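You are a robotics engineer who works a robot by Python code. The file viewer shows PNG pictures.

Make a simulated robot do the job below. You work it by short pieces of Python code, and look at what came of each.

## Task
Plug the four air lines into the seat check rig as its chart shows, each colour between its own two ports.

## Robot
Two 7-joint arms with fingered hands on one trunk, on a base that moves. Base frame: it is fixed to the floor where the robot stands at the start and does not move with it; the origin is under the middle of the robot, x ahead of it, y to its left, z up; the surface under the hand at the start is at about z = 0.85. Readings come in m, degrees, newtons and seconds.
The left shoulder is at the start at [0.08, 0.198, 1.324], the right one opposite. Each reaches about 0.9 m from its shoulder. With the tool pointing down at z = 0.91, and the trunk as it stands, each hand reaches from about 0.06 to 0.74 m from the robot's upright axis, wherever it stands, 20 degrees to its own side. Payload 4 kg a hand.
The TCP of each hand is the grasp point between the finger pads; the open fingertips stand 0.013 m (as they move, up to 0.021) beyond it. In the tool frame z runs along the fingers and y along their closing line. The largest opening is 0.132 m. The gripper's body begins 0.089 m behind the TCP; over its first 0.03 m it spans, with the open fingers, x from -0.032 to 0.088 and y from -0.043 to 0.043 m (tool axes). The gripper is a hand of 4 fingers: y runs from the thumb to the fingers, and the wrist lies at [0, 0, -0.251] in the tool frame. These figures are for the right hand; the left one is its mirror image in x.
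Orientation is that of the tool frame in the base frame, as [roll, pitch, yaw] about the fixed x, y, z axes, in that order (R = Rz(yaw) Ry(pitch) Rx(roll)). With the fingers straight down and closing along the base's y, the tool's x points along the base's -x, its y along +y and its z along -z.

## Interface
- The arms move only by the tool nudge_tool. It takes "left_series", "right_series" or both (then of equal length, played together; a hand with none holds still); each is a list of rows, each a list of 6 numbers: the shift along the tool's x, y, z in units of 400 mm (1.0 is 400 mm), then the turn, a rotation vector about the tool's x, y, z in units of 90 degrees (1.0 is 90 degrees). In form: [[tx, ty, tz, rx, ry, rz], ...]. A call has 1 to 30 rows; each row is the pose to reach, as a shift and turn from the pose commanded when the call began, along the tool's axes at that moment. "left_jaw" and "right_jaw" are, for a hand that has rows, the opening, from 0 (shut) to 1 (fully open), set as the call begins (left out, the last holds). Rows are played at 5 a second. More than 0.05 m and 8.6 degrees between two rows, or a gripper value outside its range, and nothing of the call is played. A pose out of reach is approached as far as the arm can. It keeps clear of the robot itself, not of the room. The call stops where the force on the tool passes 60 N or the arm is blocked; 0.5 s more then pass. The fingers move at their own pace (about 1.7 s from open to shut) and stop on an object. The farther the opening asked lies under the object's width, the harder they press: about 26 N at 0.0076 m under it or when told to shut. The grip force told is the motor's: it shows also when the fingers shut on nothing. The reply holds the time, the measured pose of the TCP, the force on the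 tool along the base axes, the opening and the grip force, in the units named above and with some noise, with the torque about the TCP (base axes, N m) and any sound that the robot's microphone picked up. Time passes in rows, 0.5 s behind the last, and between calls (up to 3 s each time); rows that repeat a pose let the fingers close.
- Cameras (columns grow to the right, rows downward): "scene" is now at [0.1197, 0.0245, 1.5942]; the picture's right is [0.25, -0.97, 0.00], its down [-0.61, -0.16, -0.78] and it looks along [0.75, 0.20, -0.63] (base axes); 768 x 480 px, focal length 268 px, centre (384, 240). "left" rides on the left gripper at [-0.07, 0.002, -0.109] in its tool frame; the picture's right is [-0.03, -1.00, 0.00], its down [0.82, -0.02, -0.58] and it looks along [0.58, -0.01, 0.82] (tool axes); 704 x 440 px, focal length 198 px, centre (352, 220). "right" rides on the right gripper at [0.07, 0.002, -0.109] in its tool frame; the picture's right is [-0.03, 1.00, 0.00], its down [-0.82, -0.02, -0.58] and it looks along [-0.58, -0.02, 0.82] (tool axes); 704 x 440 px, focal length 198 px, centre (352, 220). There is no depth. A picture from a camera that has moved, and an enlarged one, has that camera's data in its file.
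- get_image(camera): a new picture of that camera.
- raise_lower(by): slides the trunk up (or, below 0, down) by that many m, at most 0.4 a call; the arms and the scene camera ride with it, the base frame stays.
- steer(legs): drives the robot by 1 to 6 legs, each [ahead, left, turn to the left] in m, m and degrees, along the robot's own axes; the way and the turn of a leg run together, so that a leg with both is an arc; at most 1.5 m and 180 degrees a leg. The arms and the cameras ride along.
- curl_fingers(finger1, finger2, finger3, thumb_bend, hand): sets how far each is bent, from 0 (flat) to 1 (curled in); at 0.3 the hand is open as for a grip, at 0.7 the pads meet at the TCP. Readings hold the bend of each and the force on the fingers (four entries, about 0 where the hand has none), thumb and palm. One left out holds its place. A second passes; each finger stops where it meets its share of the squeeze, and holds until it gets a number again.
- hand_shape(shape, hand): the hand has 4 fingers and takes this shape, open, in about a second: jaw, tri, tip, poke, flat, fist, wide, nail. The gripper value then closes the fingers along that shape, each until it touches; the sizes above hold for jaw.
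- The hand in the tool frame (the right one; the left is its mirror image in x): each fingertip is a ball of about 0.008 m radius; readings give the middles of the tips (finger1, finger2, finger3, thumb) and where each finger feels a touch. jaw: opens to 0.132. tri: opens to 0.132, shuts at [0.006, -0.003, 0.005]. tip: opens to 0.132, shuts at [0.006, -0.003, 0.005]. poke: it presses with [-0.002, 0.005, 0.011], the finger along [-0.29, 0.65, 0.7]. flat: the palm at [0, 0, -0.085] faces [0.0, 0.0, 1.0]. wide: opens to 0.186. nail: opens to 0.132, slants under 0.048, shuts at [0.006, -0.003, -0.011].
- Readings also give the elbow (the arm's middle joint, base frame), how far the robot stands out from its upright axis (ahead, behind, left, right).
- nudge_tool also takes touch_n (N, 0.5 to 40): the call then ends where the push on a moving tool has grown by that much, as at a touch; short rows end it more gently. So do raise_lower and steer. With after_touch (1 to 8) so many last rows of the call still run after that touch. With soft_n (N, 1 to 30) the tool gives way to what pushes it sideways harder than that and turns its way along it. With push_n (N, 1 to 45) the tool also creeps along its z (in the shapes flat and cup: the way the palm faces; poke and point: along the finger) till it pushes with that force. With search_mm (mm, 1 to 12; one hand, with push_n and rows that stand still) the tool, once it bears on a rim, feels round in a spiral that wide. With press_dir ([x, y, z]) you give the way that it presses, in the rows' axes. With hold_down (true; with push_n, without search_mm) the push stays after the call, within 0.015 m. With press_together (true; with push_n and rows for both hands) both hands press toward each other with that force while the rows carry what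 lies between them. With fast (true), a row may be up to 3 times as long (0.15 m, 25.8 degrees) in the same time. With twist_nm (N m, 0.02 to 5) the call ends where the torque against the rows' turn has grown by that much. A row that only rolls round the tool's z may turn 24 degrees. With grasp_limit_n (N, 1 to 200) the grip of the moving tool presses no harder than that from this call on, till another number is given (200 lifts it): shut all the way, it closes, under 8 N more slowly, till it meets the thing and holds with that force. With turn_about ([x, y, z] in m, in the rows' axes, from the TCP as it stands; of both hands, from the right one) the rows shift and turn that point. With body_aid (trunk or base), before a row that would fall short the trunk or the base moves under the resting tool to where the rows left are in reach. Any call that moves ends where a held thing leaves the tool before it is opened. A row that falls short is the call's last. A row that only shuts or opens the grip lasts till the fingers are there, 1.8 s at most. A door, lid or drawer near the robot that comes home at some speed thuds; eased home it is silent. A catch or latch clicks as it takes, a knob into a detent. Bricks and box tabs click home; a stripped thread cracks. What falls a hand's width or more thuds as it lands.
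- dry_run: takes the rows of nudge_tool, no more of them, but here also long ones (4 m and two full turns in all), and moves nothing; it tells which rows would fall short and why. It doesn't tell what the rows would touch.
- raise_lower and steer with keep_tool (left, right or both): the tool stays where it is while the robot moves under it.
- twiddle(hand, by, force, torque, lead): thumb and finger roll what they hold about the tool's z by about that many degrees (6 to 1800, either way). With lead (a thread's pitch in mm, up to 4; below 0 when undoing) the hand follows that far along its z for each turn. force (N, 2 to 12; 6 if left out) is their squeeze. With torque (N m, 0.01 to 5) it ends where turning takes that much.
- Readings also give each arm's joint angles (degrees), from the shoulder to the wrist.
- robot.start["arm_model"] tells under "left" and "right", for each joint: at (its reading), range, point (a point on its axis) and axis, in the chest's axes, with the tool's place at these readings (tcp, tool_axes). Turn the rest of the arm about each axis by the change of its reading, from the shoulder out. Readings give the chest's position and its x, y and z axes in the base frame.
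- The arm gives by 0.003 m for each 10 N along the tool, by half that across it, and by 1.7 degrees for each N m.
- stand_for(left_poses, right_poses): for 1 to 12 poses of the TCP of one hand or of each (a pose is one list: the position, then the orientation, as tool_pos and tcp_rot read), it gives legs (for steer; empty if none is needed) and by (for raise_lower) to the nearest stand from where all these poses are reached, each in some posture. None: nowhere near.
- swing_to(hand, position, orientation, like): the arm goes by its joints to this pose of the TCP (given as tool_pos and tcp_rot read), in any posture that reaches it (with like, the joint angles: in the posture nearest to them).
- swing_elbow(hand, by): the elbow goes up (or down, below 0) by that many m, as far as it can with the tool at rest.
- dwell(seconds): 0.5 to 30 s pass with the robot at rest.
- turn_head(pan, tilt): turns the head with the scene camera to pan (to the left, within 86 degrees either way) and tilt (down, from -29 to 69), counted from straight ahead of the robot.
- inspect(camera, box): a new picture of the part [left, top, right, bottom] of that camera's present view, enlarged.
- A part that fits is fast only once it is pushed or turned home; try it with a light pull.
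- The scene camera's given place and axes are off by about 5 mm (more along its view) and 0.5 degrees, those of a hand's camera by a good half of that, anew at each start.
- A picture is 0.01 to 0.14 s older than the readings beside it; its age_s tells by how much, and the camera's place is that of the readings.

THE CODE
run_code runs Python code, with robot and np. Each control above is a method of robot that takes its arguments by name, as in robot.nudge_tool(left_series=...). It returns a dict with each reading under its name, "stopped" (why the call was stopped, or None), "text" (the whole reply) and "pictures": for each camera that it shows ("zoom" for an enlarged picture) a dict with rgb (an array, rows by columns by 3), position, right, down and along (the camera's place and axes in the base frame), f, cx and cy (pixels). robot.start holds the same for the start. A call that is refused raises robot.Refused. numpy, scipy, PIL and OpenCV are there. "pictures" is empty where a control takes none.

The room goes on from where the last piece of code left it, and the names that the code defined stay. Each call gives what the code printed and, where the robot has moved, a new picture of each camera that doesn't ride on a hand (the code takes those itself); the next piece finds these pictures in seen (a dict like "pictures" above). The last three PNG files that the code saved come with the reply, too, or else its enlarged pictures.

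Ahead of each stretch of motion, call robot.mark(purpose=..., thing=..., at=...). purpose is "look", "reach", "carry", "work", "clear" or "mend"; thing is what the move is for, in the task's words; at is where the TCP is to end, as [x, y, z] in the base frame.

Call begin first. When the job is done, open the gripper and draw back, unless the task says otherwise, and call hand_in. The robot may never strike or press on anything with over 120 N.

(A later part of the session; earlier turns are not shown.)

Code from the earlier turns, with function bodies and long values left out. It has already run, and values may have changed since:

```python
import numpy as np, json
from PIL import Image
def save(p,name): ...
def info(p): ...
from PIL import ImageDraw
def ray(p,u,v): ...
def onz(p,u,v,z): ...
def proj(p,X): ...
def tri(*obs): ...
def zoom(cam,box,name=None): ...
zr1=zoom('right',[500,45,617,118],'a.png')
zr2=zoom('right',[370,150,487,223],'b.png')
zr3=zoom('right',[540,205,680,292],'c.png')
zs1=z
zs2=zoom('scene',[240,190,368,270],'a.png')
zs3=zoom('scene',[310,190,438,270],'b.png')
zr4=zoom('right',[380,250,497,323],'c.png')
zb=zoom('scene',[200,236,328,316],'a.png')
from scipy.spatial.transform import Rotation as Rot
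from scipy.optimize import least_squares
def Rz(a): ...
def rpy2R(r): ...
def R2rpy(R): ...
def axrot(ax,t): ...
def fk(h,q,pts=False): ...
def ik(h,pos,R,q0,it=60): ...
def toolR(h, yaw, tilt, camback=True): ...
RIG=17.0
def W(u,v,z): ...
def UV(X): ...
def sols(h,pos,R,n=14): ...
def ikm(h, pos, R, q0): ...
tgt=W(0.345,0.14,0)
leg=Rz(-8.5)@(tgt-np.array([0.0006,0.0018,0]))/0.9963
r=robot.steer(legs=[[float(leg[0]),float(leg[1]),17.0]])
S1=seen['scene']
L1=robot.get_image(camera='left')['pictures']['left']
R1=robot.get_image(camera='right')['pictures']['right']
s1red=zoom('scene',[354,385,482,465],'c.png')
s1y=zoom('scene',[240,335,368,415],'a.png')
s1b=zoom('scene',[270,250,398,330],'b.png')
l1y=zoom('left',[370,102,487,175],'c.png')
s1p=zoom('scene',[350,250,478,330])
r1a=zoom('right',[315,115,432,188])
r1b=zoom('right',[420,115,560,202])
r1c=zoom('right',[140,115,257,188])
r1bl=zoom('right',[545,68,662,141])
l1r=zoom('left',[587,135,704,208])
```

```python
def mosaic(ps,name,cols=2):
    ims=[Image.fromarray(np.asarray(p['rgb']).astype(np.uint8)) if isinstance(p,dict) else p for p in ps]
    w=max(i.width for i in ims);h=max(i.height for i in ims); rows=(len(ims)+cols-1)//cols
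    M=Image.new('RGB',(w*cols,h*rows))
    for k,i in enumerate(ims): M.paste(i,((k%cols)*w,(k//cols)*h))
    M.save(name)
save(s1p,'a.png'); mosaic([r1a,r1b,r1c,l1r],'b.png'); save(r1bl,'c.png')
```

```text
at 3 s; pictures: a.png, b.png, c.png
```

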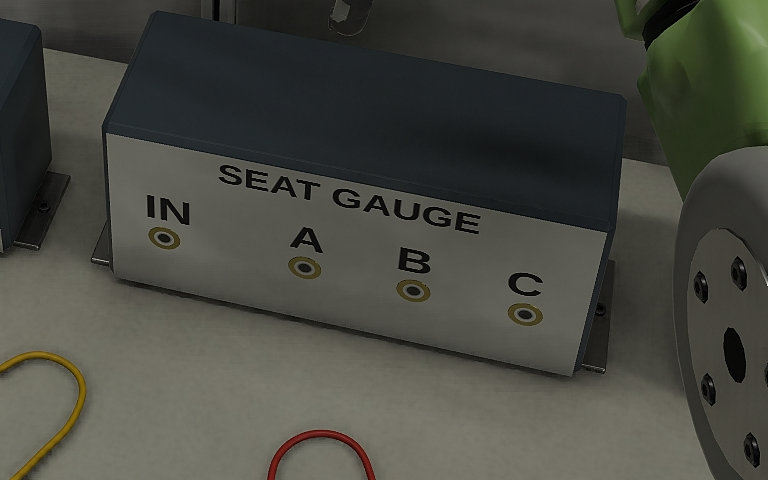

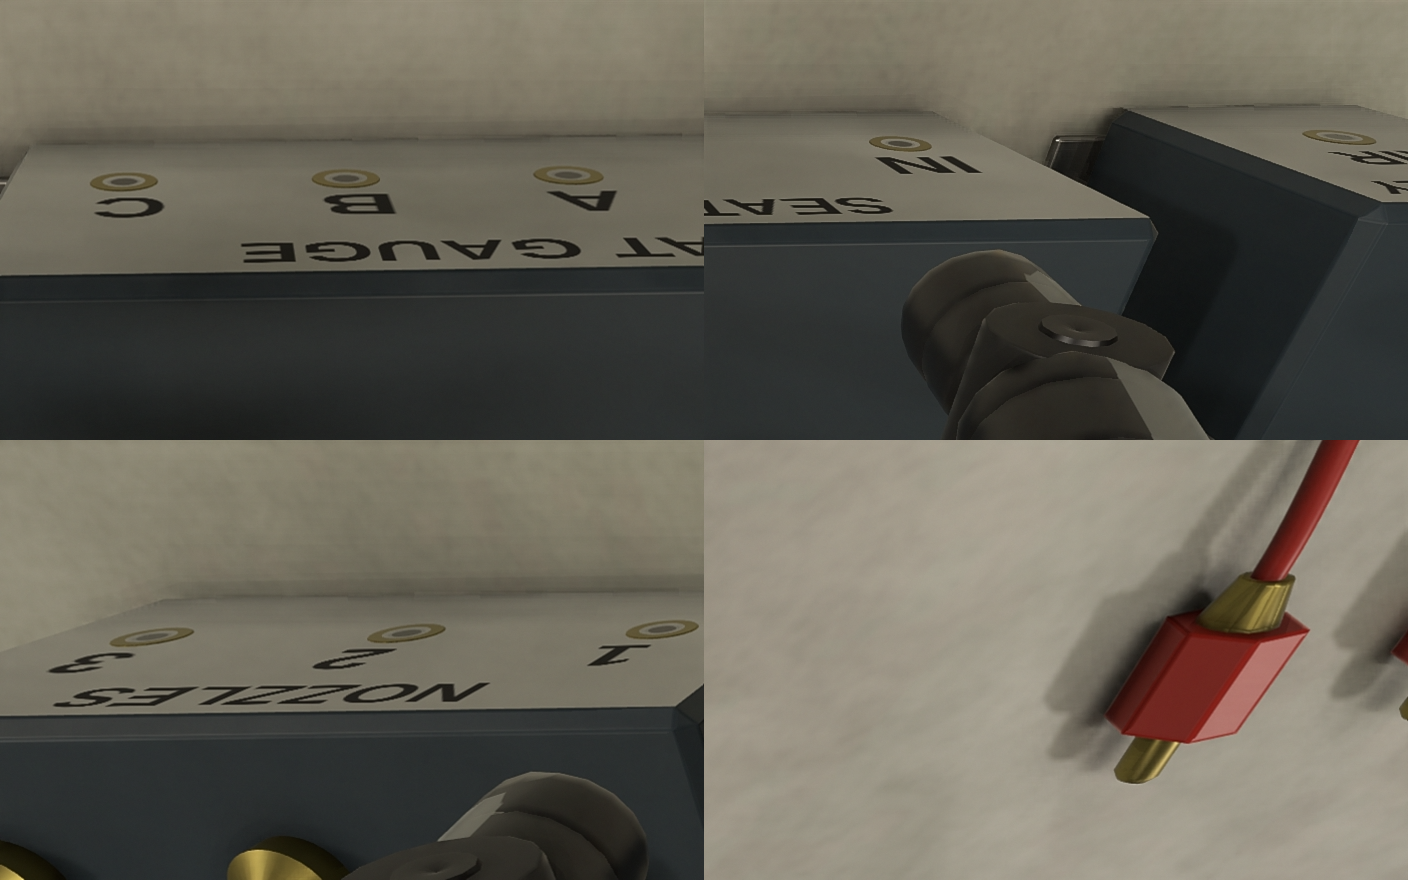

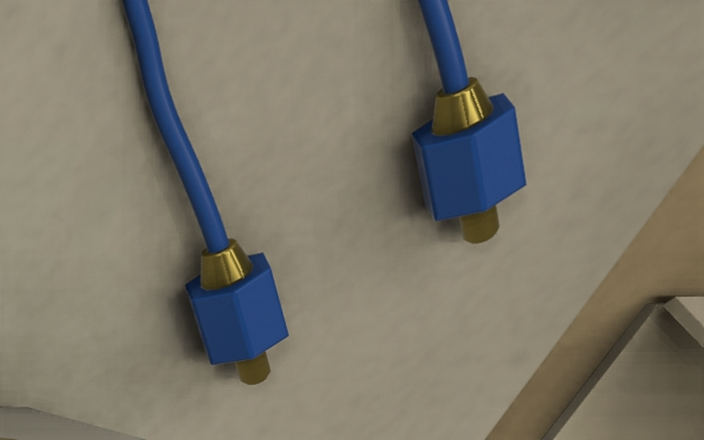

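```python
OBS=[]  # (cam, view id, picture, point name, u, v, sigma px in full-frame pixels)
def add(cam,view,p,d,s=0.25):
    pm={k:p[k] for k in ('position','right','down','along','f','cx','cy')}
    for k,(u,v) in d.items(): OBS.append((cam,view,pm,k,u,v,s))
add('scene','S0',zs2,{'AIR':(109.5,268.5),'IN':(312,264),'A':(426.5,261.5),'B':(512,259.5),'C':(597.5,257.5)},0.15)
add('scene','S0',zs3,{'1':(376.5,252.5),'2':(474.5,250),'3':(572.5,248)},0.15)
add('scene','S0',zs1,{'rLt':(152,361),'rRt':(253,330.5),'rLb':(136,290),'rRb':(232,262),'gFt':(686,124),'gNt':(681,192),'gFb':(604,118),'gNb':(596,185)},0.3)
add('scene','S0',zb,{'b1b':(248,80),'b2b':(173,117),'y1b':(157,363)},0.3)
add('right','R0',zr1,{'rLt':(426,80),'rRt':(189,235),'rLb':(438,272),'rRb':(220,404)},0.4)
add('right','R0',zr2,{'gFt':(160,291),'gNt':(155,157),'gFb':(297,272),'gNb':(303,135)},0.3)
add('right','R0',zr3,{'IN':(460,146.5),'A':(244,190),'B':(92,220.5)},0.2)
add('right','R0',zr4,{'2':(346.5,138),'3':(180.5,171.5)},0.15)
add('scene','S1',s1red,{'rLt':(317.5,335),'rRt':(453,324.5),'rLb':(303,193),'rRb':(430,183)},0.3)
add('scene','S1',s1y,{'y1t':(206,269),'y2t':(276,349),'y1b':(296,185),'y2b':(366,259)},0.3)
add('scene','S1',s1b,{'AIR':(410,188),'b1b':(279,262),'b2b':(190,299),'b1t':(255,211),'b2t':(169,243)},0.3)
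add('scene','S1',s1p,{'IN':(164.5,237.5),'A':(304.5,267.5),'B':(413,290.5),'C':(525.5,314.5)},0.15)
add('left','L1',l1y,{'y1t':(157,291),'y2t':(363,403),'y1b':(306,45),'y2b':(527,186)},0.4)
add('left','L1',l1r,{'rLt':(1132-704,776-440),'rLb':(1271-704,579-440)},0.6)
add('right','R1',r1a,{'C':(123.5,181.5),'B':(346,178.5),'A':(568,175.5)},0.15)
add('right','R1',r1b,{'IN':(900-704,143.5),'AIR':(1339-704,136.5)},0.2)
add('right','R1',r1c,{'3':(152,636.5-440),'2':(406,633-440),'1':(662,629.5-440)},0.2)
add('right','R1',r1bl,{'b1b':(219,247),'b2b':(457,87),'b1t':(255,377),'b2t':(482,235)},0.5)
PORTS=['AIR','IN','A','B','C','1','2','3']
CAL={'scene':np.zeros(6),'left':np.zeros(6),'right':np.zeros(6)}
def corr(p,c):
    M=np.c_[p['right'],p['down'],p['along']].astype(float)
    U,_,Vt=np.linalg.svd(M); M=U@Vt
    M2=M@Rot.from_rotvec(c[:3]).as_matrix()
    q=dict(p); q['position']=np.array(p['position'])+M@c[3:]; q['right'],q['down'],q['along']=M2.T
    return q
def bundle(verbose=True):
    global CAL,PT,VC
    names=sorted({o[3] for o in OBS}); views=sorted({o[1] for o in OBS}); cams=list(CAL)
    X0=[]
    for n in names:
        ob=[(o[2],o[4],o[5]) for o in OBS if o[3]==n]
        X0.append(tri(*ob)[0] if len({o[1] for o in OBS if o[3]==n})>1 else onz(*ob[0],0.86))
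    nc=6*len(cams); nv=6*len(views)
    x0=np.r_[np.zeros(nc+nv),np.ravel(X0),0.86,0.9]
    def un(x): return dict(zip(cams,x[:nc].reshape(-1,6))),dict(zip(views,x[nc:nc+nv].reshape(-1,6))),dict(zip(names,x[nc+nv:-2].reshape(-1,3)))
    def res(x):
        C,V,P=un(x); r=[]; cache={}
        for cam,view,p,n,u,v,s in OBS:
            if id(p) not in cache: cache[id(p)]=corr(p,C[cam]+V[view])
            f0=267.5 if cam=='scene' else 197.6
            r+=list((proj(cache[id(p)],P[n])-[u,v])*f0/p['f']/s)
        for c in cams:
            sr,st=(0.5,0.005) if c=='scene' else (0.3,0.003)
            r+=list(C[c][:3]/np.radians(sr))+list(C[c][3:]/st)
        for v in views: r+=list(V[v][:3]/np.radians(0.08))+list(V[v][3:]/0.0005)
        for n in names:
            if n in PORTS: r.append((P[n][2]-x[-1])/0.0003)
            elif n[0] in 'rgby' and len(n)==3: r.append((P[n][2]-x[-2])/0.0007)
        return np.array(r)
    s=least_squares(res,x0,loss='soft_l1',x_scale=0.001)
    CAL,VC,PT=un(s.x)
    if verbose:
        print('rms',np.sqrt(np.mean(s.fun**2)),'plug z, port z',s.x[-2:])
        for c in cams: print(c,np.degrees(CAL[c][:3]),CAL[c][3:])
        for v in views: print(v,np.degrees(VC[v][:3]),VC[v][3:])
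        for n in names: print(n,PT[n],UV(PT[n]))
    return s
s=bundle()
for k in ['rL','rR','gF','gN','b1','b2','y1','y2']:
    d=PT[k+'t']-PT[k+'b']; print(k,np.linalg.norm(d),np.degrees(np.arctan2(d[1],d[0]))-RIG)
```

```text
rms 0.28814825060481186 plug z, port z [0.8576 0.8995]
scene [-0.4606  0.1911  0.1808] [-0.0023  0.0003 -0.0023]
left [ 0.023   0.2942 -0.1914] [ 0.0001 -0.0003 -0.0027]
right [ 0.2035  0.0343 -0.0047] [-0.0006 -0.002   0.0012]
L1 [ 0.0016  0.0152 -0.0116] [ 0.     -0.     -0.0001]
R0 [ 0.0094 -0.004   0.015 ] [-0.     -0.      0.0001]
R1 [ 0.0027  0.0064 -0.0153] [-0.      0.     -0.0001]
S0 [-0.0043 -0.006   0.0326] [-0. -0. -0.]
S1 [-0.0044  0.0106 -0.0273] [0. 0. 0.]
1 [0.9746 0.2975 0.8995] [ 1.019  -0.0005  0.8995]
2 [0.9946 0.2306 0.8995] [ 1.0185 -0.0703  0.8995]
3 [1.0146 0.1637 0.8995] [ 1.0181 -0.1401  0.8995]
A [0.9001 0.5462 0.8994] [1.0205 0.2592 0.8994]
AIR [0.8368 0.7567 0.8995] [1.0214 0.4789 0.8995]
B [0.9172 0.489  0.8994] [1.0201 0.1994 0.8994]
C [0.9344 0.4314 0.8995] [1.0197 0.1393 0.8995]
IN [0.877  0.6227 0.8995] [1.0208 0.339  0.8995]
b1b [0.7777 0.811  0.8576] [0.9808 0.5482 0.8576]
b1t [0.8005 0.8513 0.8575] [1.0144 0.5801 0.8575]
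b2b [0.7324 0.8365 0.8576] [0.9449 0.5859 0.8576]
b2t [0.7555 0.8773 0.8576] [0.9789 0.6181 0.8576]
gFb [0.7931 0.1615 0.8576] [ 0.8057 -0.0774  0.8576]
gFt [0.7998 0.1139 0.8576] [ 0.7981 -0.1249  0.8576]
gNb [0.7422 0.1548 0.8576] [ 0.755  -0.069   0.8576]
gNt [0.7488 0.107  0.8576] [ 0.7474 -0.1166  0.8576]
rLb [0.6106 0.3729 0.8576] [0.6929 0.1781 0.8576]
rLt [0.5716 0.3462 0.8577] [0.6479 0.164  0.8577]
rRb [0.6406 0.3313 0.8576] [0.7095 0.1295 0.8576]
rRt [0.6017 0.3038 0.8577] [0.6643 0.1146 0.8577]
y1b [0.5514 0.7018 0.8576] [0.7325 0.5099 0.8576]
y1t [0.5043 0.7074 0.8576] [0.6891 0.5291 0.8576]
y2b [0.5446 0.6503 0.8577] [0.7109 0.4627 0.8577]
y2t [0.4976 0.6562 0.8575] [0.6677 0.4821 0.8575]
rL 0.04724464561870446 -162.55035814012928
rR 0.04764800825165906 -161.73636797821385
gF 0.048090026501845635 -99.09213948220261
gN 0.04828094847701259 -99.16421938636199
b1 0.046296212881691216 43.469505514936884
b2 0.046821897764397755 43.44326274658299
y1 0.047468650008956885 156.12432523036983
y2 0.047363886586778335 155.8322199199407
at 3 s; pictures: none, as the robot has not moved
```

```python
def C_(p,cam): return corr(p,CAL[cam])
c=C_(l1y,'left')
ax=PT['y2t']-PT['y2b']; ax[2]=0; ax/=np.linalg.norm(ax); sd=np.cross([0,0,1],ax)
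for af in (0.014,0.016):
  print('af',af)
  for (u,v),dz in [((456,214),0),((374,326),0),((488,233),af/2),((401,346),af/2),((521,253),af/2),((437,362),af/2),((385,347),0),((357,394),0),((376,404),0),((415,355),0),((521,178),0),((536,189),0)]:
    X=onz(c,u,v,0.8576+dz)-PT['y2b']; print((u,v),round(X@ax*1000,1),round(X@sd*1000,1))
c=C_(s1red,'scene')
ax=PT['rLt']-PT['rLb']; ax[2]=0; ax/=np.linalg.norm(ax); sd=np.cross([0,0,1],ax)
for (u,v),dz in [((286,224),0),((292,296),0),((327,221),0),((334,293),0),((296,217),.008),((317,216),.008),((302,289),.008),((324,287),.008),((308,320),0),((324,319),0)]:
    X=onz(c,u,v,0.8576+dz)-PT['rLb']; print((u,v),round(X@ax*1000,1),round(X@sd*1000,1))
# panel plane
P=np.array([PT[k] for k in PORTS]); m=P.mean(0); d=np.linalg.svd(P-m)[2][0]; d*=np.sign(d[1]); nrm=np.array([d[1],-d[0],0]); nrm/=np.linalg.norm(nrm)
print('normal yaw',np.degrees(np.arctan2(nrm[1],nrm[0])))
def onplane(p,u,v,X0,n):
    o,dd=ray(p,u,v); return o+dd*((X0-o)@n)/(dd@n)
c=C_(s1p,'scene')
for u,v in [(108,133),(607,232),(114,274),(572,374),(508,314),(543,316),(519,314),(532,315),(515,314),(536,315)]: print(UV(onplane(c,u,v,m,nrm)))
c=C_(s1b,'scene')
for u,v in [(328,96),(470,121),(355,227),(482,250)]: print('supply',UV(onplane(c,u,v,m,nrm)))
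print('flange',UV(onz(c,335,210,0.853)))
```

```text
af 0.014
(456, 214) 9.9 -8.5
(374, 326) 33.7 -8.6
(488, 233) 9.8 -4.4
(401, 346) 33.7 -4.8
(521, 253) 9.8 3.7
(437, 362) 33.1 3.7
(385, 347) 36.1 -3.8
(357, 394) 46.4 -2.6
(376, 404) 46.4 2.4
(415, 355) 34.7 2.8
(521, 178) -0.5 -2.0
(536, 189) -0.3 2.0
af 0.016
(456, 214) 9.9 -8.5
(374, 326) 33.7 -8.6
(488, 233) 9.8 -4.9
(401, 346) 33.6 -5.4
(521, 253) 9.8 3.2
(437, 362) 33.0 3.2
(385, 347) 36.1 -3.8
(357, 394) 46.4 -2.6
(376, 404) 46.4 2.4
(415, 355) 34.7 2.8
(521, 178) -0.5 -2.0
(536, 189) -0.3 2.0
(286, 224) 10.4 -8.4
(292, 296) 34.3 -8.4
(327, 221) 10.2 7.9
(334, 293) 34.0 7.8
(296, 217) 10.6 -4.8
(317, 216) 10.6 3.4
(302, 289) 34.3 -4.9
(324, 287) 34.0 3.5
(308, 320) 42.1 -3.1
(324, 319) 42.1 3.0
normal yaw 16.690800115361466
[1.0209 0.3691 0.975 ]
[1.0195 0.1089 0.9756]
[1.0209 0.3701 0.8578]
[1.0195 0.109  0.8577]
[1.0197 0.1484 0.8966]
[1.0196 0.1305 0.9011]
[1.0197 0.1428 0.8985]
[1.0197 0.1361 0.9   ]
[1.0197 0.1448 0.8978]
[1.0197 0.1341 0.9007]
supply [1.0218 0.5206 0.963 ]
supply [1.0213 0.4366 0.9659]
supply [1.0218 0.5199 0.8529]
supply [1.0213 0.4388 0.8573]
flange [1.0308 0.5369 0.853 ]
at 3 s; pictures: none, as the robot has not moved
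```

```python
robot.mark(purpose='reach',thing='red air line plug',at=[0.595,0.362,0.86])
r=robot.hand_shape(shape='tip',hand='right'); last=r
print(r['text'])
R2=robot.get_image(camera='right')['pictures']['right']; save(R2,'a.png')
z=zoom('scene',[370,180,498,260],'b.png')
```

```text
t: 4.0
left_tool_pos: [0.4826, 0.7582, 0.9857]
left_tcp_rot: [-179.8, -0.1, -162.7]
left_ft_force: [0.0, 0.5, -0.1]
left_torque: [0.0, 0.01, -0.01]
left_finger_gap: 0.132
left_grasp_force: 0.1
left_shape: jaw
left_bend: [0.3, 0.3, 0.3, 0.3]
left_finger forces: [0.0, 0.1, 0.0, 0.0, 0.0, 0.0]
left_fingertips: [[-0.0181, 0.0744, 0.0043], [0.0184, 0.074, 0.0052], [0.0177, -0.0747, 0.0044], [-0.0169, -0.0742, 0.0052]]
left_joint angles: [43.0, -33.8, 92.4, 59.5, 105.8, 163.9, 152.7]
left_elbow: [0.3387, 0.5086, 1.1279]
right_tool_pos: [0.9126, 0.4522, 1.1267]
right_tcp_rot: [-180.0, -0.2, -162.8]
right_ft_force: [-0.4, 0.1, 0.2]
right_torque: [0.0, -0.01, -0.03]
right_finger_gap: 0.1321
right_grasp_force: 0.1
right_shape: tip
right_bend: [0.3, 0.3, 0.3, 0.3]
right_finger forces: [0.0, 0.1, 0.0, 0.0, 0.0, 0.0]
right_fingertips: [[0.0179, 0.074, 0.0045], [-0.018, 0.0735, 0.0051], [-0.0184, -0.0742, 0.0045], [0.0177, -0.0738, 0.0042]]
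right_joint angles: [-20.6, 68.4, 16.6, 30.1, 114.9, 153.8, 45.6]
right_elbow: [0.6791, 0.2712, 1.2819]
trunk travel left (down, up): [-0.733, 0.107]
robot x, y, heading: [0.289, 0.2361, 17.6]
stands out: [0.723, 0.275, 0.524, 0.284]
chest position: [0.2913, 0.2382, 1.323]
chest axes: [[0.9547, 0.2975, -0.0025], [-0.2975, 0.9547, -0.0012], [0.002, 0.0018, 1.0]]
head pan, tilt: [14.8, 38.8]
at 4 s; pictures: scene, a.png, b.png
```

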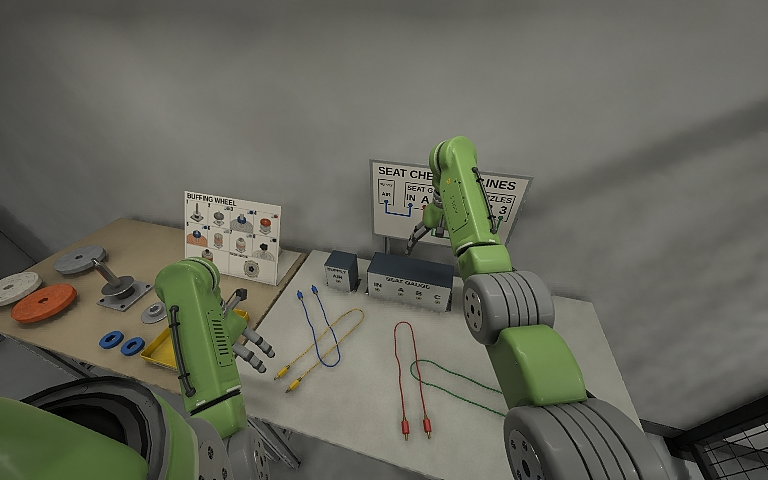

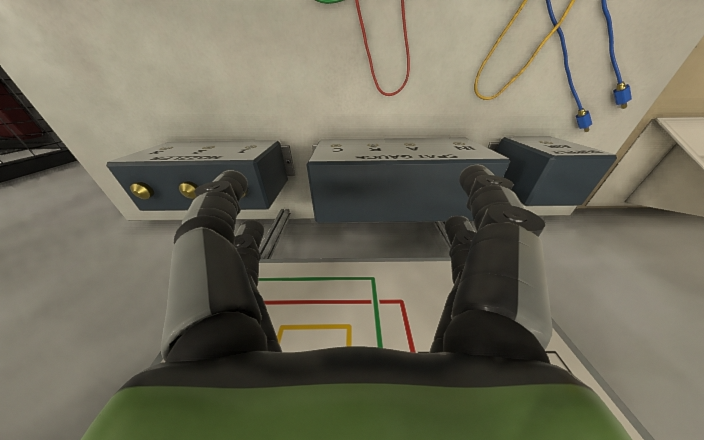

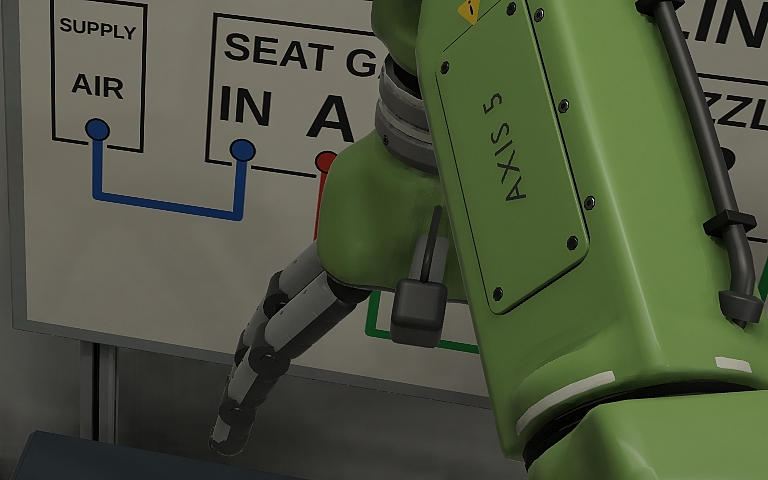

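```python
NY=16.7
def chest(rd): 
    M=np.array(rd['chest axes']).T; U,_,Vt=np.linalg.svd(M); return np.array(rd['chest position']),U@Vt
def pinch_off(h,z=0.008): return np.array([-0.018 if h=='right' else 0.018,0,z])
def pose_for(h,P,yaw,tilt=0,z=0.008):
    R=toolR(h,yaw,tilt); return np.array(P)-R@pinch_off(h,z),R
def plugpose(k,back=0.0175):
    d=PT[k+'t']-PT[k+'b']; d[2]=0; d/=np.linalg.norm(d); m=(PT[k+'t']+PT[k+'b'])/2
    return m+d*(back-0.0237),np.degrees(np.arctan2(d[1],d[0]))
nrm=Rz(NY)@np.array([1.,0,0])
def allsol(h,P,yaw,cp,cR,n=10):
    p,R=pose_for(h,P,yaw); p=cR.T@(p-cp); R=cR.T@R; out=[]
    for q in sols(h,p,R,n):
        q,m=ikm(h,p,R,q)
        if q[5]>0: out.append((int(m),np.round(q).astype(int).tolist()))
    return out
cp,cR=chest(last)
for du,dz in [(0,0),(0.045,-0.03)]:
    print('shift',du,dz); c2=cp+nrm*du+[0,0,dz]
    for h,ks in [('right',['rL','rR','gF','gN','A','B','C','1','2','3']),('left',['rL','rR','b1','b2','y1','y2','AIR','IN','A','B','C','1'])]:
        for k in ks:
            P,yaw=(PT[k]-nrm*0.016,NY) if k in PORTS else plugpose(k)
            print(h,k,allsol(h,P,yaw,c2,cR))
z=zoom('scene',[215,310,300,385],'a.png'); print(info(z)); zl=z
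z=zoom('right',[430,155,570,365],'b.png')
```

```text
shift 0 0
right rL [(26, [-41, -26, 63, 71, 128, 138, -118])]
right rR [(25, [-33, -30, 63, 75, 127, 138, -128])]
right gF []
right gN [(24, [3, -31, 61, 79, 126, 140, 133])]
right A []
right B [(20, [-24, 60, 0, 31, 144, 111, 79])]
right C [(25, [-19, 48, 10, 40, 138, 121, 68])]
right 1 [(31, [-5, 35, 21, 47, 133, 130, 49])]
right 2 [(31, [2, 34, 22, 47, 133, 131, 41])]
right 3 [(30, [9, 36, 20, 47, 133, 129, 35])]
left rL [(24, [-31, -35, 63, 81, 126, 139, -95])]
left rR [(26, [-37, -26, 62, 72, 128, 138, -88])]
left b1 [(19, [20, 51, 4, 36, 144, 110, 77])]
left b2 [(23, [25, 43, 10, 43, 141, 117, 69])]
left y1 [(15, [29, -18, 46, 85, 120, 148, 157])]
left y2 []
left AIR [(28, [14, 43, 14, 44, 136, 125, 32])]
left IN [(30, [0, 36, 21, 47, 133, 130, 43])]
left A [(30, [-8, 38, 18, 47, 134, 129, 51])]
left B [(28, [-14, 43, 14, 45, 135, 126, 59])]
left C [(25, [-20, 50, 8, 40, 139, 121, 68])]
left 1 []
shift 0.045 -0.03
right rL [(19, [-46, -36, 71, 77, 122, 145, -119])]
right rR []
right gF [(20, [4, -34, 71, 73, 123, 144, 129])]
right gN [(17, [3, -44, 69, 87, 121, 147, 128])]
right A [(27, [-31, 53, 8, 39, 136, 125, 78])]
right B []
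right C [(29, [-21, 28, 37, 41, 130, 135, 61])]
right 1 [(27, [-6, 16, 52, 39, 128, 137, 45])]
right 2 [(27, [2, 15, 54, 39, 128, 137, 37])]
right 3 [(27, [10, 17, 51, 39, 128, 137, 30]), (16, [10, 23, 34, 56, 120, 148, 21])]
left rL [(17, [-36, -46, 69, 88, 121, 146, -96])]
left rR [(19, [-41, -37, 71, 77, 123, 145, -88])]
left b1 [(30, [22, 32, 22, 49, 133, 130, 64])]
left b2 [(32, [27, 26, 30, 49, 132, 132, 58])]
left y1 []
left y2 [(13, [27, -43, 64, 93, 118, 150, 157])]
left AIR [(28, [15, 23, 44, 39, 129, 135, 24])]
left IN []
left A [(15, [-9, 25, 30, 58, 120, 148, 38])]
left B [(21, [-15, 26, 32, 52, 124, 143, 49])]
left C [(29, [-21, 30, 35, 41, 130, 135, 61])]
left 1 [(23, [-34, 59, 3, 33, 140, 118, 83])]
{'position': [0.3945, 0.2946, 1.5942], 'right': [0.531, -0.8474, 0.0005], 'down': [-0.5331, -0.3345, -0.7771], 'along': [0.6587, 0.4124, -0.6293], 'f': 1712.3, 'cx': 1193.6, 'cy': -448.0, 'age_s': 0.031, 'rgb': (480, 768, 3)}
at 4 s; pictures: a.png, b.png
```

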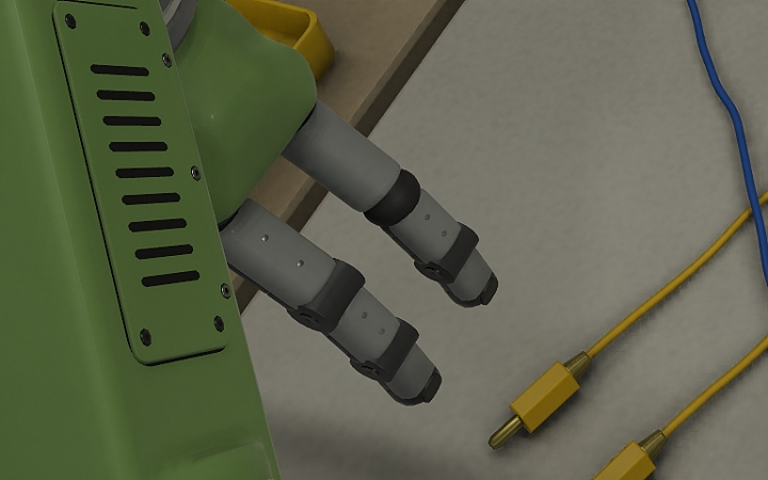

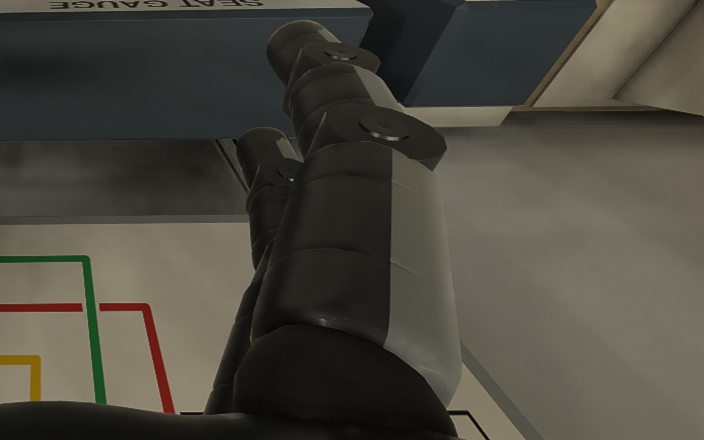

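```python
def sol(h,P,yaw,cp,cR,q0,tilt=0):
    p,R=pose_for(h,P,yaw,tilt); q,m=ikm(h,cR.T@(p-cp),cR.T@R,q0); return round(m),np.round(q).astype(int).tolist()
for du,dz in [(0,0),(0,-0.03),(0,-0.06),(0.02,0),(0.04,0)]:
    c2=cp+nrm*du+[0,0,dz]; print(du,dz)
    print('  A',sol('right',PT['A']-nrm*0.016,NY,c2,cR,[-24,60,0,31,144,111,79]),' 1',sol('left',PT['1']-nrm*0.016,NY,c2,cR,[-30,60,0,31,144,111,79]))
    print('  y',sol('left',*plugpose('y1'),c2,cR,[29,-18,46,85,120,148,157]),sol('left',*plugpose('y2'),c2,cR,[29,-18,46,85,120,148,157]))
st=robot.stand_for(right_poses=[np.r_[p,R2rpy(R)].tolist() for p,R in [pose_for('right',PT['A']-nrm*0.014,NY),pose_for('right',*plugpose('rR'))]],left_poses=[np.r_[p,R2rpy(R)].tolist() for p,R in [pose_for('left',PT['1']-nrm*0.014,NY),pose_for('left',*plugpose('y2'))]])
print(st['text'])
```

```text
0 0
  A (-1, [-29, 62, -4, 34, 145, 111, 85])  1 (-1, [-31, 62, -3, 34, 145, 111, 86])
  y (15, [29, -18, 46, 85, 120, 148, 157]) (12, [23, -26, 46, 94, 118, 151, 160])
0 -0.03
  A (-1, [-29, 85, -17, 12, 152, 95, 91])  1 (-1, [-31, 64, -3, 34, 143, 115, 84])
  y (15, [29, -26, 63, 76, 119, 149, 156]) (12, [23, -34, 63, 85, 117, 152, 159])
0 -0.06
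  A (-1, [-29, 80, -12, 20, 146, 106, 86])  1 (-1, [-31, 67, -3, 34, 141, 118, 82])
  y (13, [29, -30, 76, 69, 117, 151, 154]) (10, [23, -40, 76, 79, 115, 154, 157])
0.02 0
  A (15, [-30, 74, -11, 20, 149, 99, 90])  1 (-1, [-32, 66, -6, 30, 146, 107, 88])
  y (16, [30, -24, 50, 86, 121, 147, 156]) (13, [24, -30, 47, 97, 118, 151, 159])
0.04 0
  A (22, [-31, 56, 4, 34, 142, 115, 84])  1 (18, [-33, 66, -5, 26, 146, 106, 89])
  y (17, [32, -28, 52, 88, 121, 146, 155]) (14, [26, -34, 48, 99, 119, 149, 158])
legs: [[0.225, 0.0, 0.0]]
by: 0.0
at 4 s; pictures: scene
```

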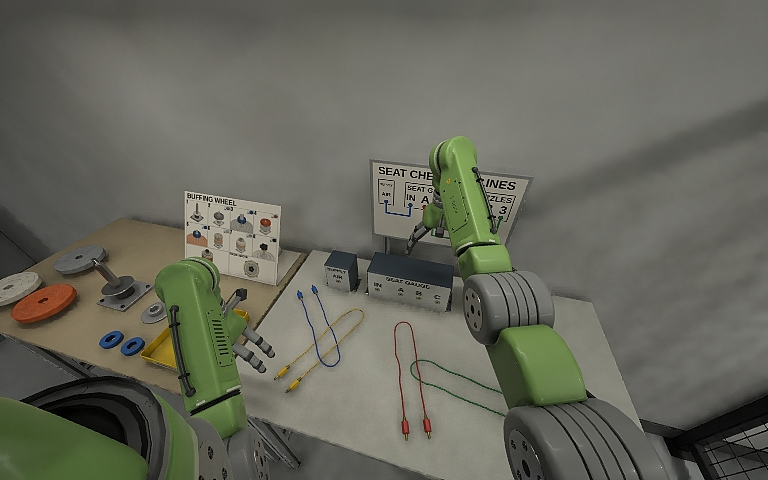

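```python
CMD={}
def meas(rd,h): return np.array(rd[h+'_tool_pos'],float),rpy2R(rd[h+'_tcp_rot'])
def sync(h,rd): CMD[h]=meas(rd,h)
def torows(h,poses):
    p0,R0=CMD[h]
    return [np.r_[R0.T@(p-p0)/0.4,Rot.from_matrix(R0.T@R).as_rotvec()/(np.pi/2)].tolist() for p,R in poses]
def yaw_of(h,R):
    f=R[:,0]*(-1 if h=='right' else 1); return np.degrees(np.arctan2(f[1],f[0]))
def path(h,way,yaw1,turn=None,vmax=0.04,wmax=8.0,tw=(0,1),r=0.04,nmin=3,tilt=0):
    """flowing path of the pinch point through way points (corners rounded), turning by `turn` deg about the vertical within the part tw of the way"""
    p0,R0=CMD[h]; off=pinch_off(h); P=[p0+R0@off]+[np.array(w,float) for w in way]
    pts=[P[0]]
    for i in range(1,len(P)-1):
        a,b,c=P[i-1],P[i],P[i+1]; ra=min(r,0.5*np.linalg.norm(a-b) if i>1 else 0.8*np.linalg.norm(a-b)); rc=min(r,0.5*np.linalg.norm(c-b) if i<len(P)-2 else 0.8*np.linalg.norm(c-b))
        A=b+(a-b)/np.linalg.norm(a-b)*ra; Cc=b+(c-b)/np.linalg.norm(c-b)*rc
        for t in np.linspace(0,1,12): pts.append((1-t)**2*A+2*t*(1-t)*b+t*t*Cc)
    pts.append(P[-1]); pts=np.array(pts); s=np.r_[0,np.cumsum(np.linalg.norm(np.diff(pts,axis=0),axis=1))]; s=s/max(s[-1],1e-9)
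    y0=yaw_of(h,R0)
    if turn is None: turn=(yaw1-y0+180)%360-180
    else: turn=turn+((yaw1-y0-turn+180)%360-180)
    R1=toolR(h,yaw1,tilt); rest=Rot.from_matrix((Rz(turn)@R0).T@R1).as_rotvec()
    ss=np.linspace(0,1,400); X=np.array([np.interp(ss,s,pts[:,k]) for k in range(3)]).T
    g=np.clip((ss-tw[0])/(tw[1]-tw[0]),0,1); g=0.6*g+0.4*(g*g*(3-2*g))
    c=np.r_[0,np.cumsum(np.maximum((np.linalg.norm(np.diff(X,axis=0),axis=1)+0.018*np.radians(abs(turn))*np.diff(g))/vmax,abs(turn)*np.diff(g)/wmax))]
    n=max(nmin,int(np.ceil(c[-1]+2.0)))
    w=np.ones(n); w[0]=0.35; w[-1]=0.25
    if n>3: w[1]=0.75; w[-2]=0.65
    k=np.cumsum(w)/w.sum()*c[-1]; out=[]
    for kk in k:
        sv=np.interp(kk,c,ss); x=np.array([np.interp(sv,ss,X[:,j]) for j in range(3)]); gv=np.interp(sv,ss,g)
        R=Rz(turn*gv)@R0@Rot.from_rotvec(rest*gv).as_matrix(); out.append((x-R@off,R))
    return out
def show(rd,h):
    p,R=meas(rd,h); ft=np.array(rd[h+'_fingertips']); mid=p+R@((ft[1]+ft[2])/2)
    print('t',rd['t'],'stopped',rd['stopped'],'| pinch',mid,'uv',UV(mid),'yaw %.1f'%yaw_of(h,R),'rot',rd[h+'_tcp_rot'])
    print('  F',rd[h+'_ft_force'],'T',rd[h+'_torque'],'gap',rd[h+'_finger_gap'],'grip',rd[h+'_grasp_force'],'ff',rd[h+'_finger forces'],'q',rd[h+'_joint angles'])
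    print('  tips',ft.tolist(),'cmd-meas',CMD[h][0]-p)
    known=set(robot.start.keys())
    ex={k:v for k,v in rd.items() if k not in known}
    if ex: print('  extra',ex)
def go(h,poses,jaw=None,quiet=False,**kw):
    global last
    a={h+'_series':torows(h,poses)}
    if jaw is not None: a[h+'_jaw']=float(np.clip(jaw/0.132,0,1))
    rd=robot.nudge_tool(**a,**kw); last=rd
    if rd['stopped'] or 'push_n' in kw or 'soft_n' in kw: sync(h,rd)
    else: CMD[h]=poses[-1]
    if not quiet: show(rd,h)
    return rd
def dry(h,poses):
    d=robot.dry_run(**{h+'_series':torows(h,poses)}); print(len(poses),'rows:',d['text'][:600])
sync('right',last); sync('left',last)
P,yw=plugpose('rL'); print(P,yw)
ps=path('right',[P+[0,0,0.045]],yw,turn=180,tw=(0,0.97))
dry('right',ps)
```

```text
[0.5962 0.3631 0.8576] -145.55035814012928
27 rows: right hand would fall short: row 24, 25, 26, 27 (row 24: joint 6, 7 at its end (1 is at the shoulder); short by 0.003 m and 55.0 degrees; another posture of the arm reaches the last pose; with body_aid the robot looks for a place from which the rows are in reach)
right fingertips at the last pose, as now bent (base frame): [[0.667, 0.321, 0.906], [0.638, 0.301, 0.905], [0.554, 0.423, 0.905], [0.583, 0.443, 0.905]]
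at 4 s; pictures: scene
```

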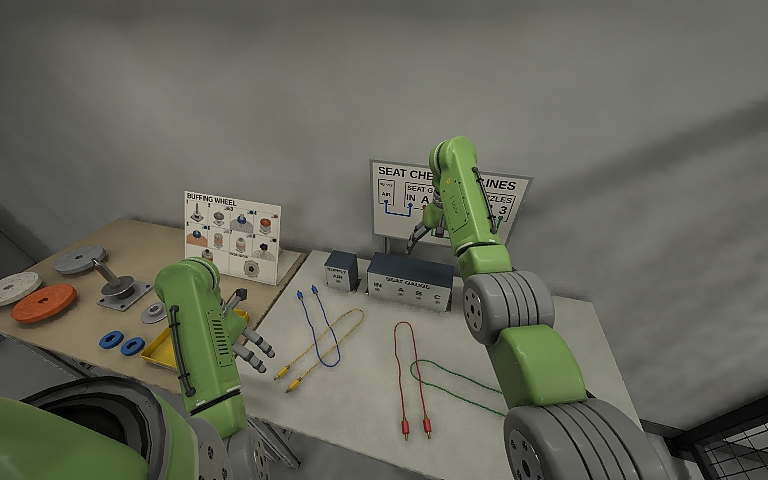

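```python
def trace(h,poses,rd=None,every=3):
    rd=rd or last; cp,cR=chest(rd); q=np.array(rd[h+'_joint angles'],float)
    for i,(p,R) in enumerate(poses):
        q,ok=ik(h,cR.T@(p-cp),cR.T@R,q)
        if i%every==0 or i==len(poses)-1 or not ok: print(i+1,ok,np.round(q).astype(int))
trace('right',ps)
print(np.round(torows('right',ps),2)[-7:])
def dry(h,poses):
    d=robot.dry_run(**{h+'_series':torows(h,poses)}); print(len(poses),'rows:',d['text'].split('\n')[0][:400]); return d
p0=CMD['right'][0]
for way,tw in [([P+[0,0,0.045]],(0,0.8)),([P+[0,0,0.045]],(0,1)),([[0.85,0.42,1.0],P+[0,0,0.045]],(0,1)),([[0.80,0.40,0.97],P+[0,0,0.045]],(0,1))]:
    d=dry('right',path('right',way,yw,turn=180,tw=tw))
print(d.keys())
```

```text
1 True [-21  65  21  30 114 155  42]
4 True [-22  43  48  26 109 160  17]
7 True [-23  28  65  24 112 157  -4]
10 True [-24  16  76  23 116 152 -23]
13 True [-25   6  84  22 120 147 -41]
16 True [-27  -4  91  23 124 142 -59]
19 True [-30 -13  94  28 127 139 -78]
22 True [-33 -23  94  37 128 138 -98]
25 True [ -38  -34   93   46  131  134 -114]
27 True [ -41  -39   93   50  132  131 -114]
[[ 0.56  0.    0.41  0.   -0.   -1.78]
 [ 0.6   0.01  0.43  0.   -0.   -1.87]
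 [ 0.63  0.01  0.45  0.   -0.   -1.96]
 [ 0.67  0.02  0.48 -0.   -0.    1.95]
 [ 0.72  0.03  0.51 -0.   -0.    1.86]
 [ 0.76  0.03  0.53 -0.   -0.    1.81]
 [ 0.78  0.03  0.54 -0.   -0.    1.81]]
29 rows: right hand would fall short: row 24, 25, 26, 27, 28, 29 (row 24: joint 6, 7 at its end (1 is at the shoulder); short by 0.003 m and 52.0 degrees; another posture of the arm reaches the last pose; with body_aid the robot looks for a place from which the rows are in reach)
27 rows: right hand would fall short: row 24, 25, 26, 27 (row 24: joint 6, 7 at its end (1 is at the shoulder); short by 0.004 m and 58.0 degrees; another posture of the arm reaches the last pose; with body_aid the robot looks for a place from which the rows are in reach)
27 rows: right hand would fall short: row 24, 25, 26, 27 (row 24: joint 6, 7 at its end (1 is at the shoulder); short by 0.004 m and 57.0 degrees; another posture of the arm reaches the last pose; with body_aid the robot looks for a place from which the rows are in reach)
27 rows: right hand would fall short: row 24, 25, 26, 27 (row 24: joint 6, 7 at its end (1 is at the shoulder); short by 0.004 m and 57.0 degrees; another posture of the arm reaches the last pose; with body_aid the robot looks for a place from which the rows are in reach)
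dict_keys(['stopped', 'text', 'right hand would fall short', 'right fingertips at the last pose, as now bent (base frame)', 'pictures'])
at 4 s; pictures: scene
```

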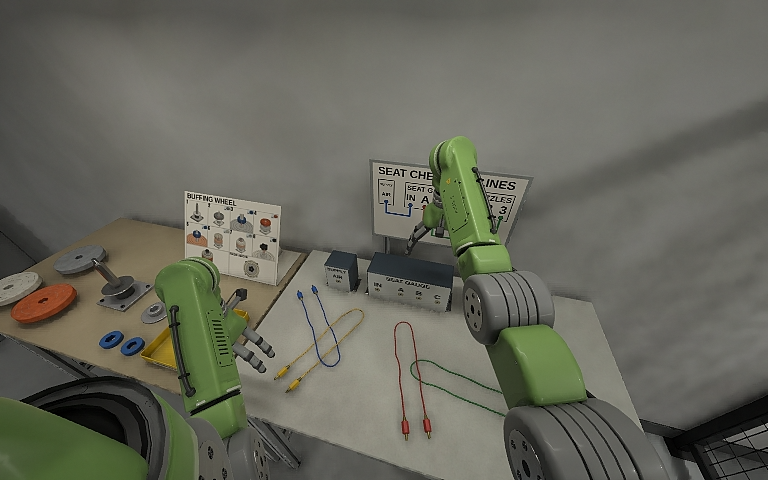

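```python
def torows(h,poses):
    p0,R0=CMD[h]; rows=[]; prev=np.zeros(3)
    for p,R in poses:
        v=Rot.from_matrix(R0.T@R).as_rotvec(); n=np.linalg.norm(v)
        if n>1e-6:
            alt=v-v/n*2*np.pi
            if np.linalg.norm(alt-prev)<np.linalg.norm(v-prev): v=alt
        prev=v; rows.append(np.r_[R0.T@(p-p0)/0.4,v/(np.pi/2)].tolist())
    return rows
ps=path('right',[P+[0,0,0.045]],yw,turn=180,tw=(0,0.97))
d=dry('right',ps)
def steps(poses,h):
    a=[CMD[h]]+list(poses)
    return max(np.linalg.norm(a[i+1][0]-a[i][0]) for i in range(len(poses))),max(np.degrees(Rot.from_matrix(a[i][1].T@a[i+1][1]).magnitude()) for i in range(len(poses)))
print(steps(ps,'right'))
```

```text
27 rows: every row is in reach
(np.float64(0.022063390414791117), np.float64(7.987921527771526))
at 4 s; pictures: scene
```

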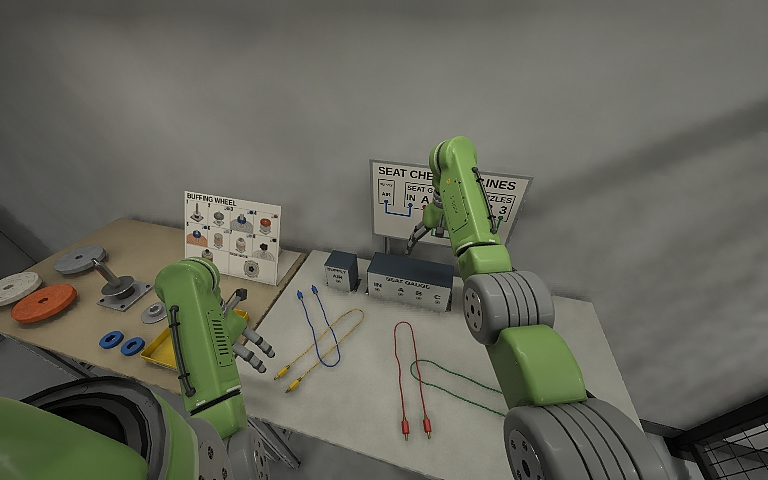

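```python
robot.mark(purpose='reach',thing='red air line, first plug',at=pose_for('right',P,yw)[0].tolist())
robot.hand_shape(shape='jaw',hand='right')
r=go('right',ps,jaw=0.028)
print(r['text'])
R3=robot.get_image(camera='right')['pictures']['right']; save(R3,'a.png')
r3z=zoom('right',[282,170,422,258],'b.png')
```

```text
t 11.4 stopped None | pinch [0.5953 0.3632 0.9053] uv [0.6754 0.1733 0.9053] yaw -145.5 rot [179.7, 0.2, 34.5]
  F [-0.2, 0.2, 0.1] T [0.0, 0.01, 0.0] gap 0.0277 grip 0.0 ff [0.1, 0.0, 0.0, 0.0, 0.0, 0.1] q [-41.0, -40.8, 96.1, 47.9, 132.8, 129.9, -113.2]
  tips [[0.0176, 0.0214, 0.0051], [-0.0178, 0.0219, 0.005], [-0.0181, -0.0224, 0.0051], [0.0178, -0.0218, 0.005]] cmd-meas [0.0008 0.0001 0.0003]
  extra {"right joints allow a turn about the tool's z of": [310.0, -60.0]}
t: 11.4
left_tool_pos: [0.4828, 0.7582, 0.9856]
left_tcp_rot: [-179.8, -0.1, -162.7]
left_ft_force: [-0.2, -0.1, -0.1]
left_torque: [0.01, 0.0, -0.05]
left_finger_gap: 0.132
left_grasp_force: 0.0
left_shape: jaw
left_bend: [0.3, 0.3, 0.3, 0.3]
left_finger forces: [0.1, 0.1, 0.1, 0.1, 0.0, 0.1]
left_fingertips: [[-0.0181, 0.0744, 0.0043], [0.0184, 0.074, 0.0052], [0.0177, -0.0747, 0.0044], [-0.0169, -0.0742, 0.0052]]
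left_joint angles: [42.9, -34.0, 93.9, 57.8, 106.5, 163.2, 153.6]
left_elbow: [0.341, 0.508, 1.1289]
right_tool_pos: [0.6102, 0.3732, 0.9103]
right_tcp_rot: [179.7, 0.2, 34.5]
right_ft_force: [-0.2, 0.2, 0.1]
right_torque: [0.0, 0.01, 0.0]
right_finger_gap: 0.0277
right_grasp_force: 0.0
right_shape: jaw
right_bend: [0.62, 0.62, 0.62, 0.61]
right_finger forces: [0.1, 0.0, 0.0, 0.0, 0.0, 0.1]
right_fingertips: [[0.0176, 0.0214, 0.0051], [-0.0178, 0.0219, 0.005], [-0.0181, -0.0224, 0.0051], [0.0178, -0.0218, 0.005]]
right_joint angles: [-41.0, -40.8, 96.1, 47.9, 132.8, 129.9, -113.2]
right_elbow: [0.4475, 0.1101, 1.1278]
right joints allow a turn about the tool's z of: [310.0, -60.0]
trunk travel left (down, up): [-0.733, 0.107]
robot x, y, heading: [0.289, 0.2361, 17.6]
stands out: [0.443, 0.275, 0.524, 0.353]
chest position: [0.2886, 0.2377, 1.3202]
chest axes: [[0.9547, 0.2975, -0.0011], [-0.2975, 0.9547, -0.0009], [0.0008, 0.0012, 1.0]]
head pan, tilt: [14.8, 38.8]
at 11 s; pictures: scene, a.png, b.png
```

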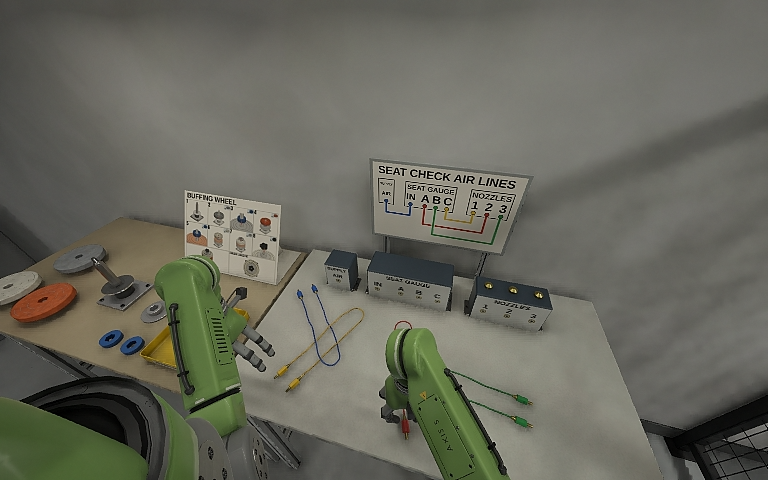

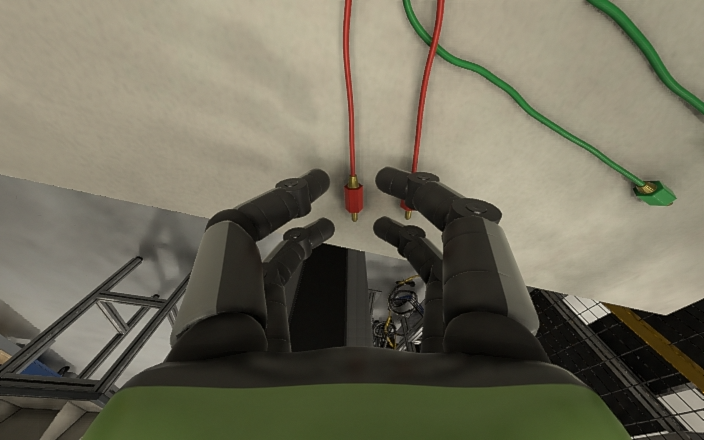

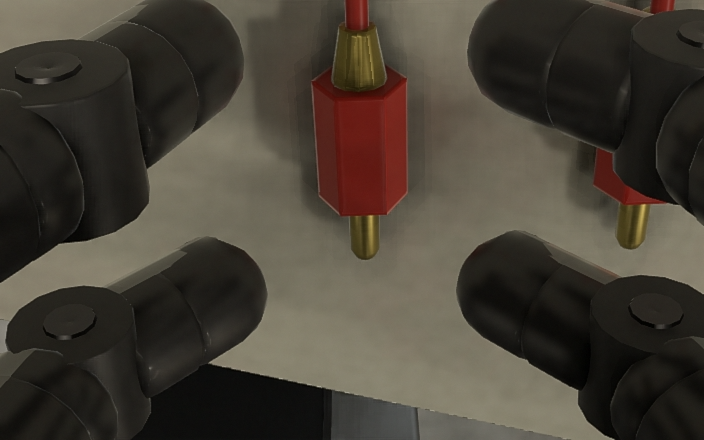

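```python
def pinch_off(h,z=0.005): return np.array([-0.018 if h=='right' else 0.018,0,z])
def pose_for(h,P,yaw,tilt=0,z=0.005):
    R=toolR(h,yaw,tilt); return np.array(P)-R@pinch_off(h,z),R
def intool(p,cam,rd,cal=True):
    c=corr(p,CAL[cam]) if cal else dict(p); t,R=meas(rd,cam); q=dict(c)
    q['position']=R.T@(np.array(c['position'])-t)
    for k in ('right','down','along'): q[k]=R.T@np.array(c[k])
    return q
ct=intool(r3z,'right',last); print(info(intool(r3z,'right',last,False)))
for (u,v),x in [((47,66),0.0295),((70,320),-0.0065),((657,310),-0.0065)]: print('distal joint',onplane(ct,u,v,np.array([x,0,0]),np.array([1.,0,0])))
cf=intool(R3,'right',last)
for (u,v),x in [((476,207),0.0295)]: print('middle joint',onplane(cf,u,v,np.array([x,0,0]),np.array([1.,0,0])))
def plug_wire(F,d,roll=0):
    # F: centre of the body's front face, d: unit axis toward the pin
    d=d/np.linalg.norm(d); s=np.cross([0,0,1.],d); s/=np.linalg.norm(s); u=np.cross(d,s); L=[]
    ring=lambda x,r,n,ph=0:[F+d*x+r*(np.cos(a)*s+np.sin(a)*u) for a in np.radians(ph)+np.arange(n+1)*2*np.pi/n]
    a,b=ring(0,0.00825,6,roll),ring(-0.024,0.00825,6,roll); L+=[a,b]+[[a[i],b[i]] for i in range(6)]
    L+=[ring(0.0125,0.003,16),ring(0.014,0.002,16),ring(0,0.003,16),ring(-0.034,0.0027,16),[F+d*0.014,F-d*0.034]]
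    return L
def overlay(p,c,lines=(),balls=(),name='a.png',k=1):
    im=Image.fromarray(np.asarray(p['rgb']).astype(np.uint8)); im=im.resize((im.width*k,im.height*k),Image.BICUBIC); D=ImageDraw.Draw(im)
    for l in lines: D.line([tuple((proj(c,x)+0.0)*k) for x in l],fill=(0,255,255),width=1)
    for X,rad in balls:
        v=X-c['position']; v/=np.linalg.norm(v); a=np.cross(v,[0.3,0.5,0.8]); a/=np.linalg.norm(a); b=np.cross(v,a)
        D.line([tuple(proj(c,X+rad*(np.cos(t)*a+np.sin(t)*b))*k) for t in np.linspace(0,2*np.pi,40)],fill=(255,0,255),width=1)
    if name: im.save(name)
    return im
def tipsW(rd,h):
    t,R=meas(rd,h); return [t+R@np.array(f) for f in rd[h+'_fingertips']]
c=C_(r3z,'right'); dL=Rz(yw)@np.array([1.,0,0])
overlay(r3z,c,plug_wire(P+dL*0.0165,dL),[(x,0.008) for x in tipsW(last,'right')],'a.png',2)
s2g=zoom('scene',[450,365,578,445],'b.png'); s2n=zoom('scene',[450,265,578,345],'c.png')
```

```text
{'position': [0.0685, 0.003, -0.1081], 'right': [-0.0256, 0.9996, -0.0006], 'down': [-0.8166, -0.0212, -0.577], 'along': [-0.5768, -0.0143, 0.8168], 'f': 987.8, 'cx': 352.0, 'cy': 250.0, 'age_s': 0.037, 'rgb': (440, 704, 3)}
distal joint [ 0.0295 -0.0284 -0.0164]
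distal joint [-0.0065 -0.0341 -0.0113]
distal joint [-0.0065  0.0378 -0.0116]
middle joint [ 0.0295  0.0484 -0.042 ]
at 11 s; pictures: a.png, b.png, c.png
```

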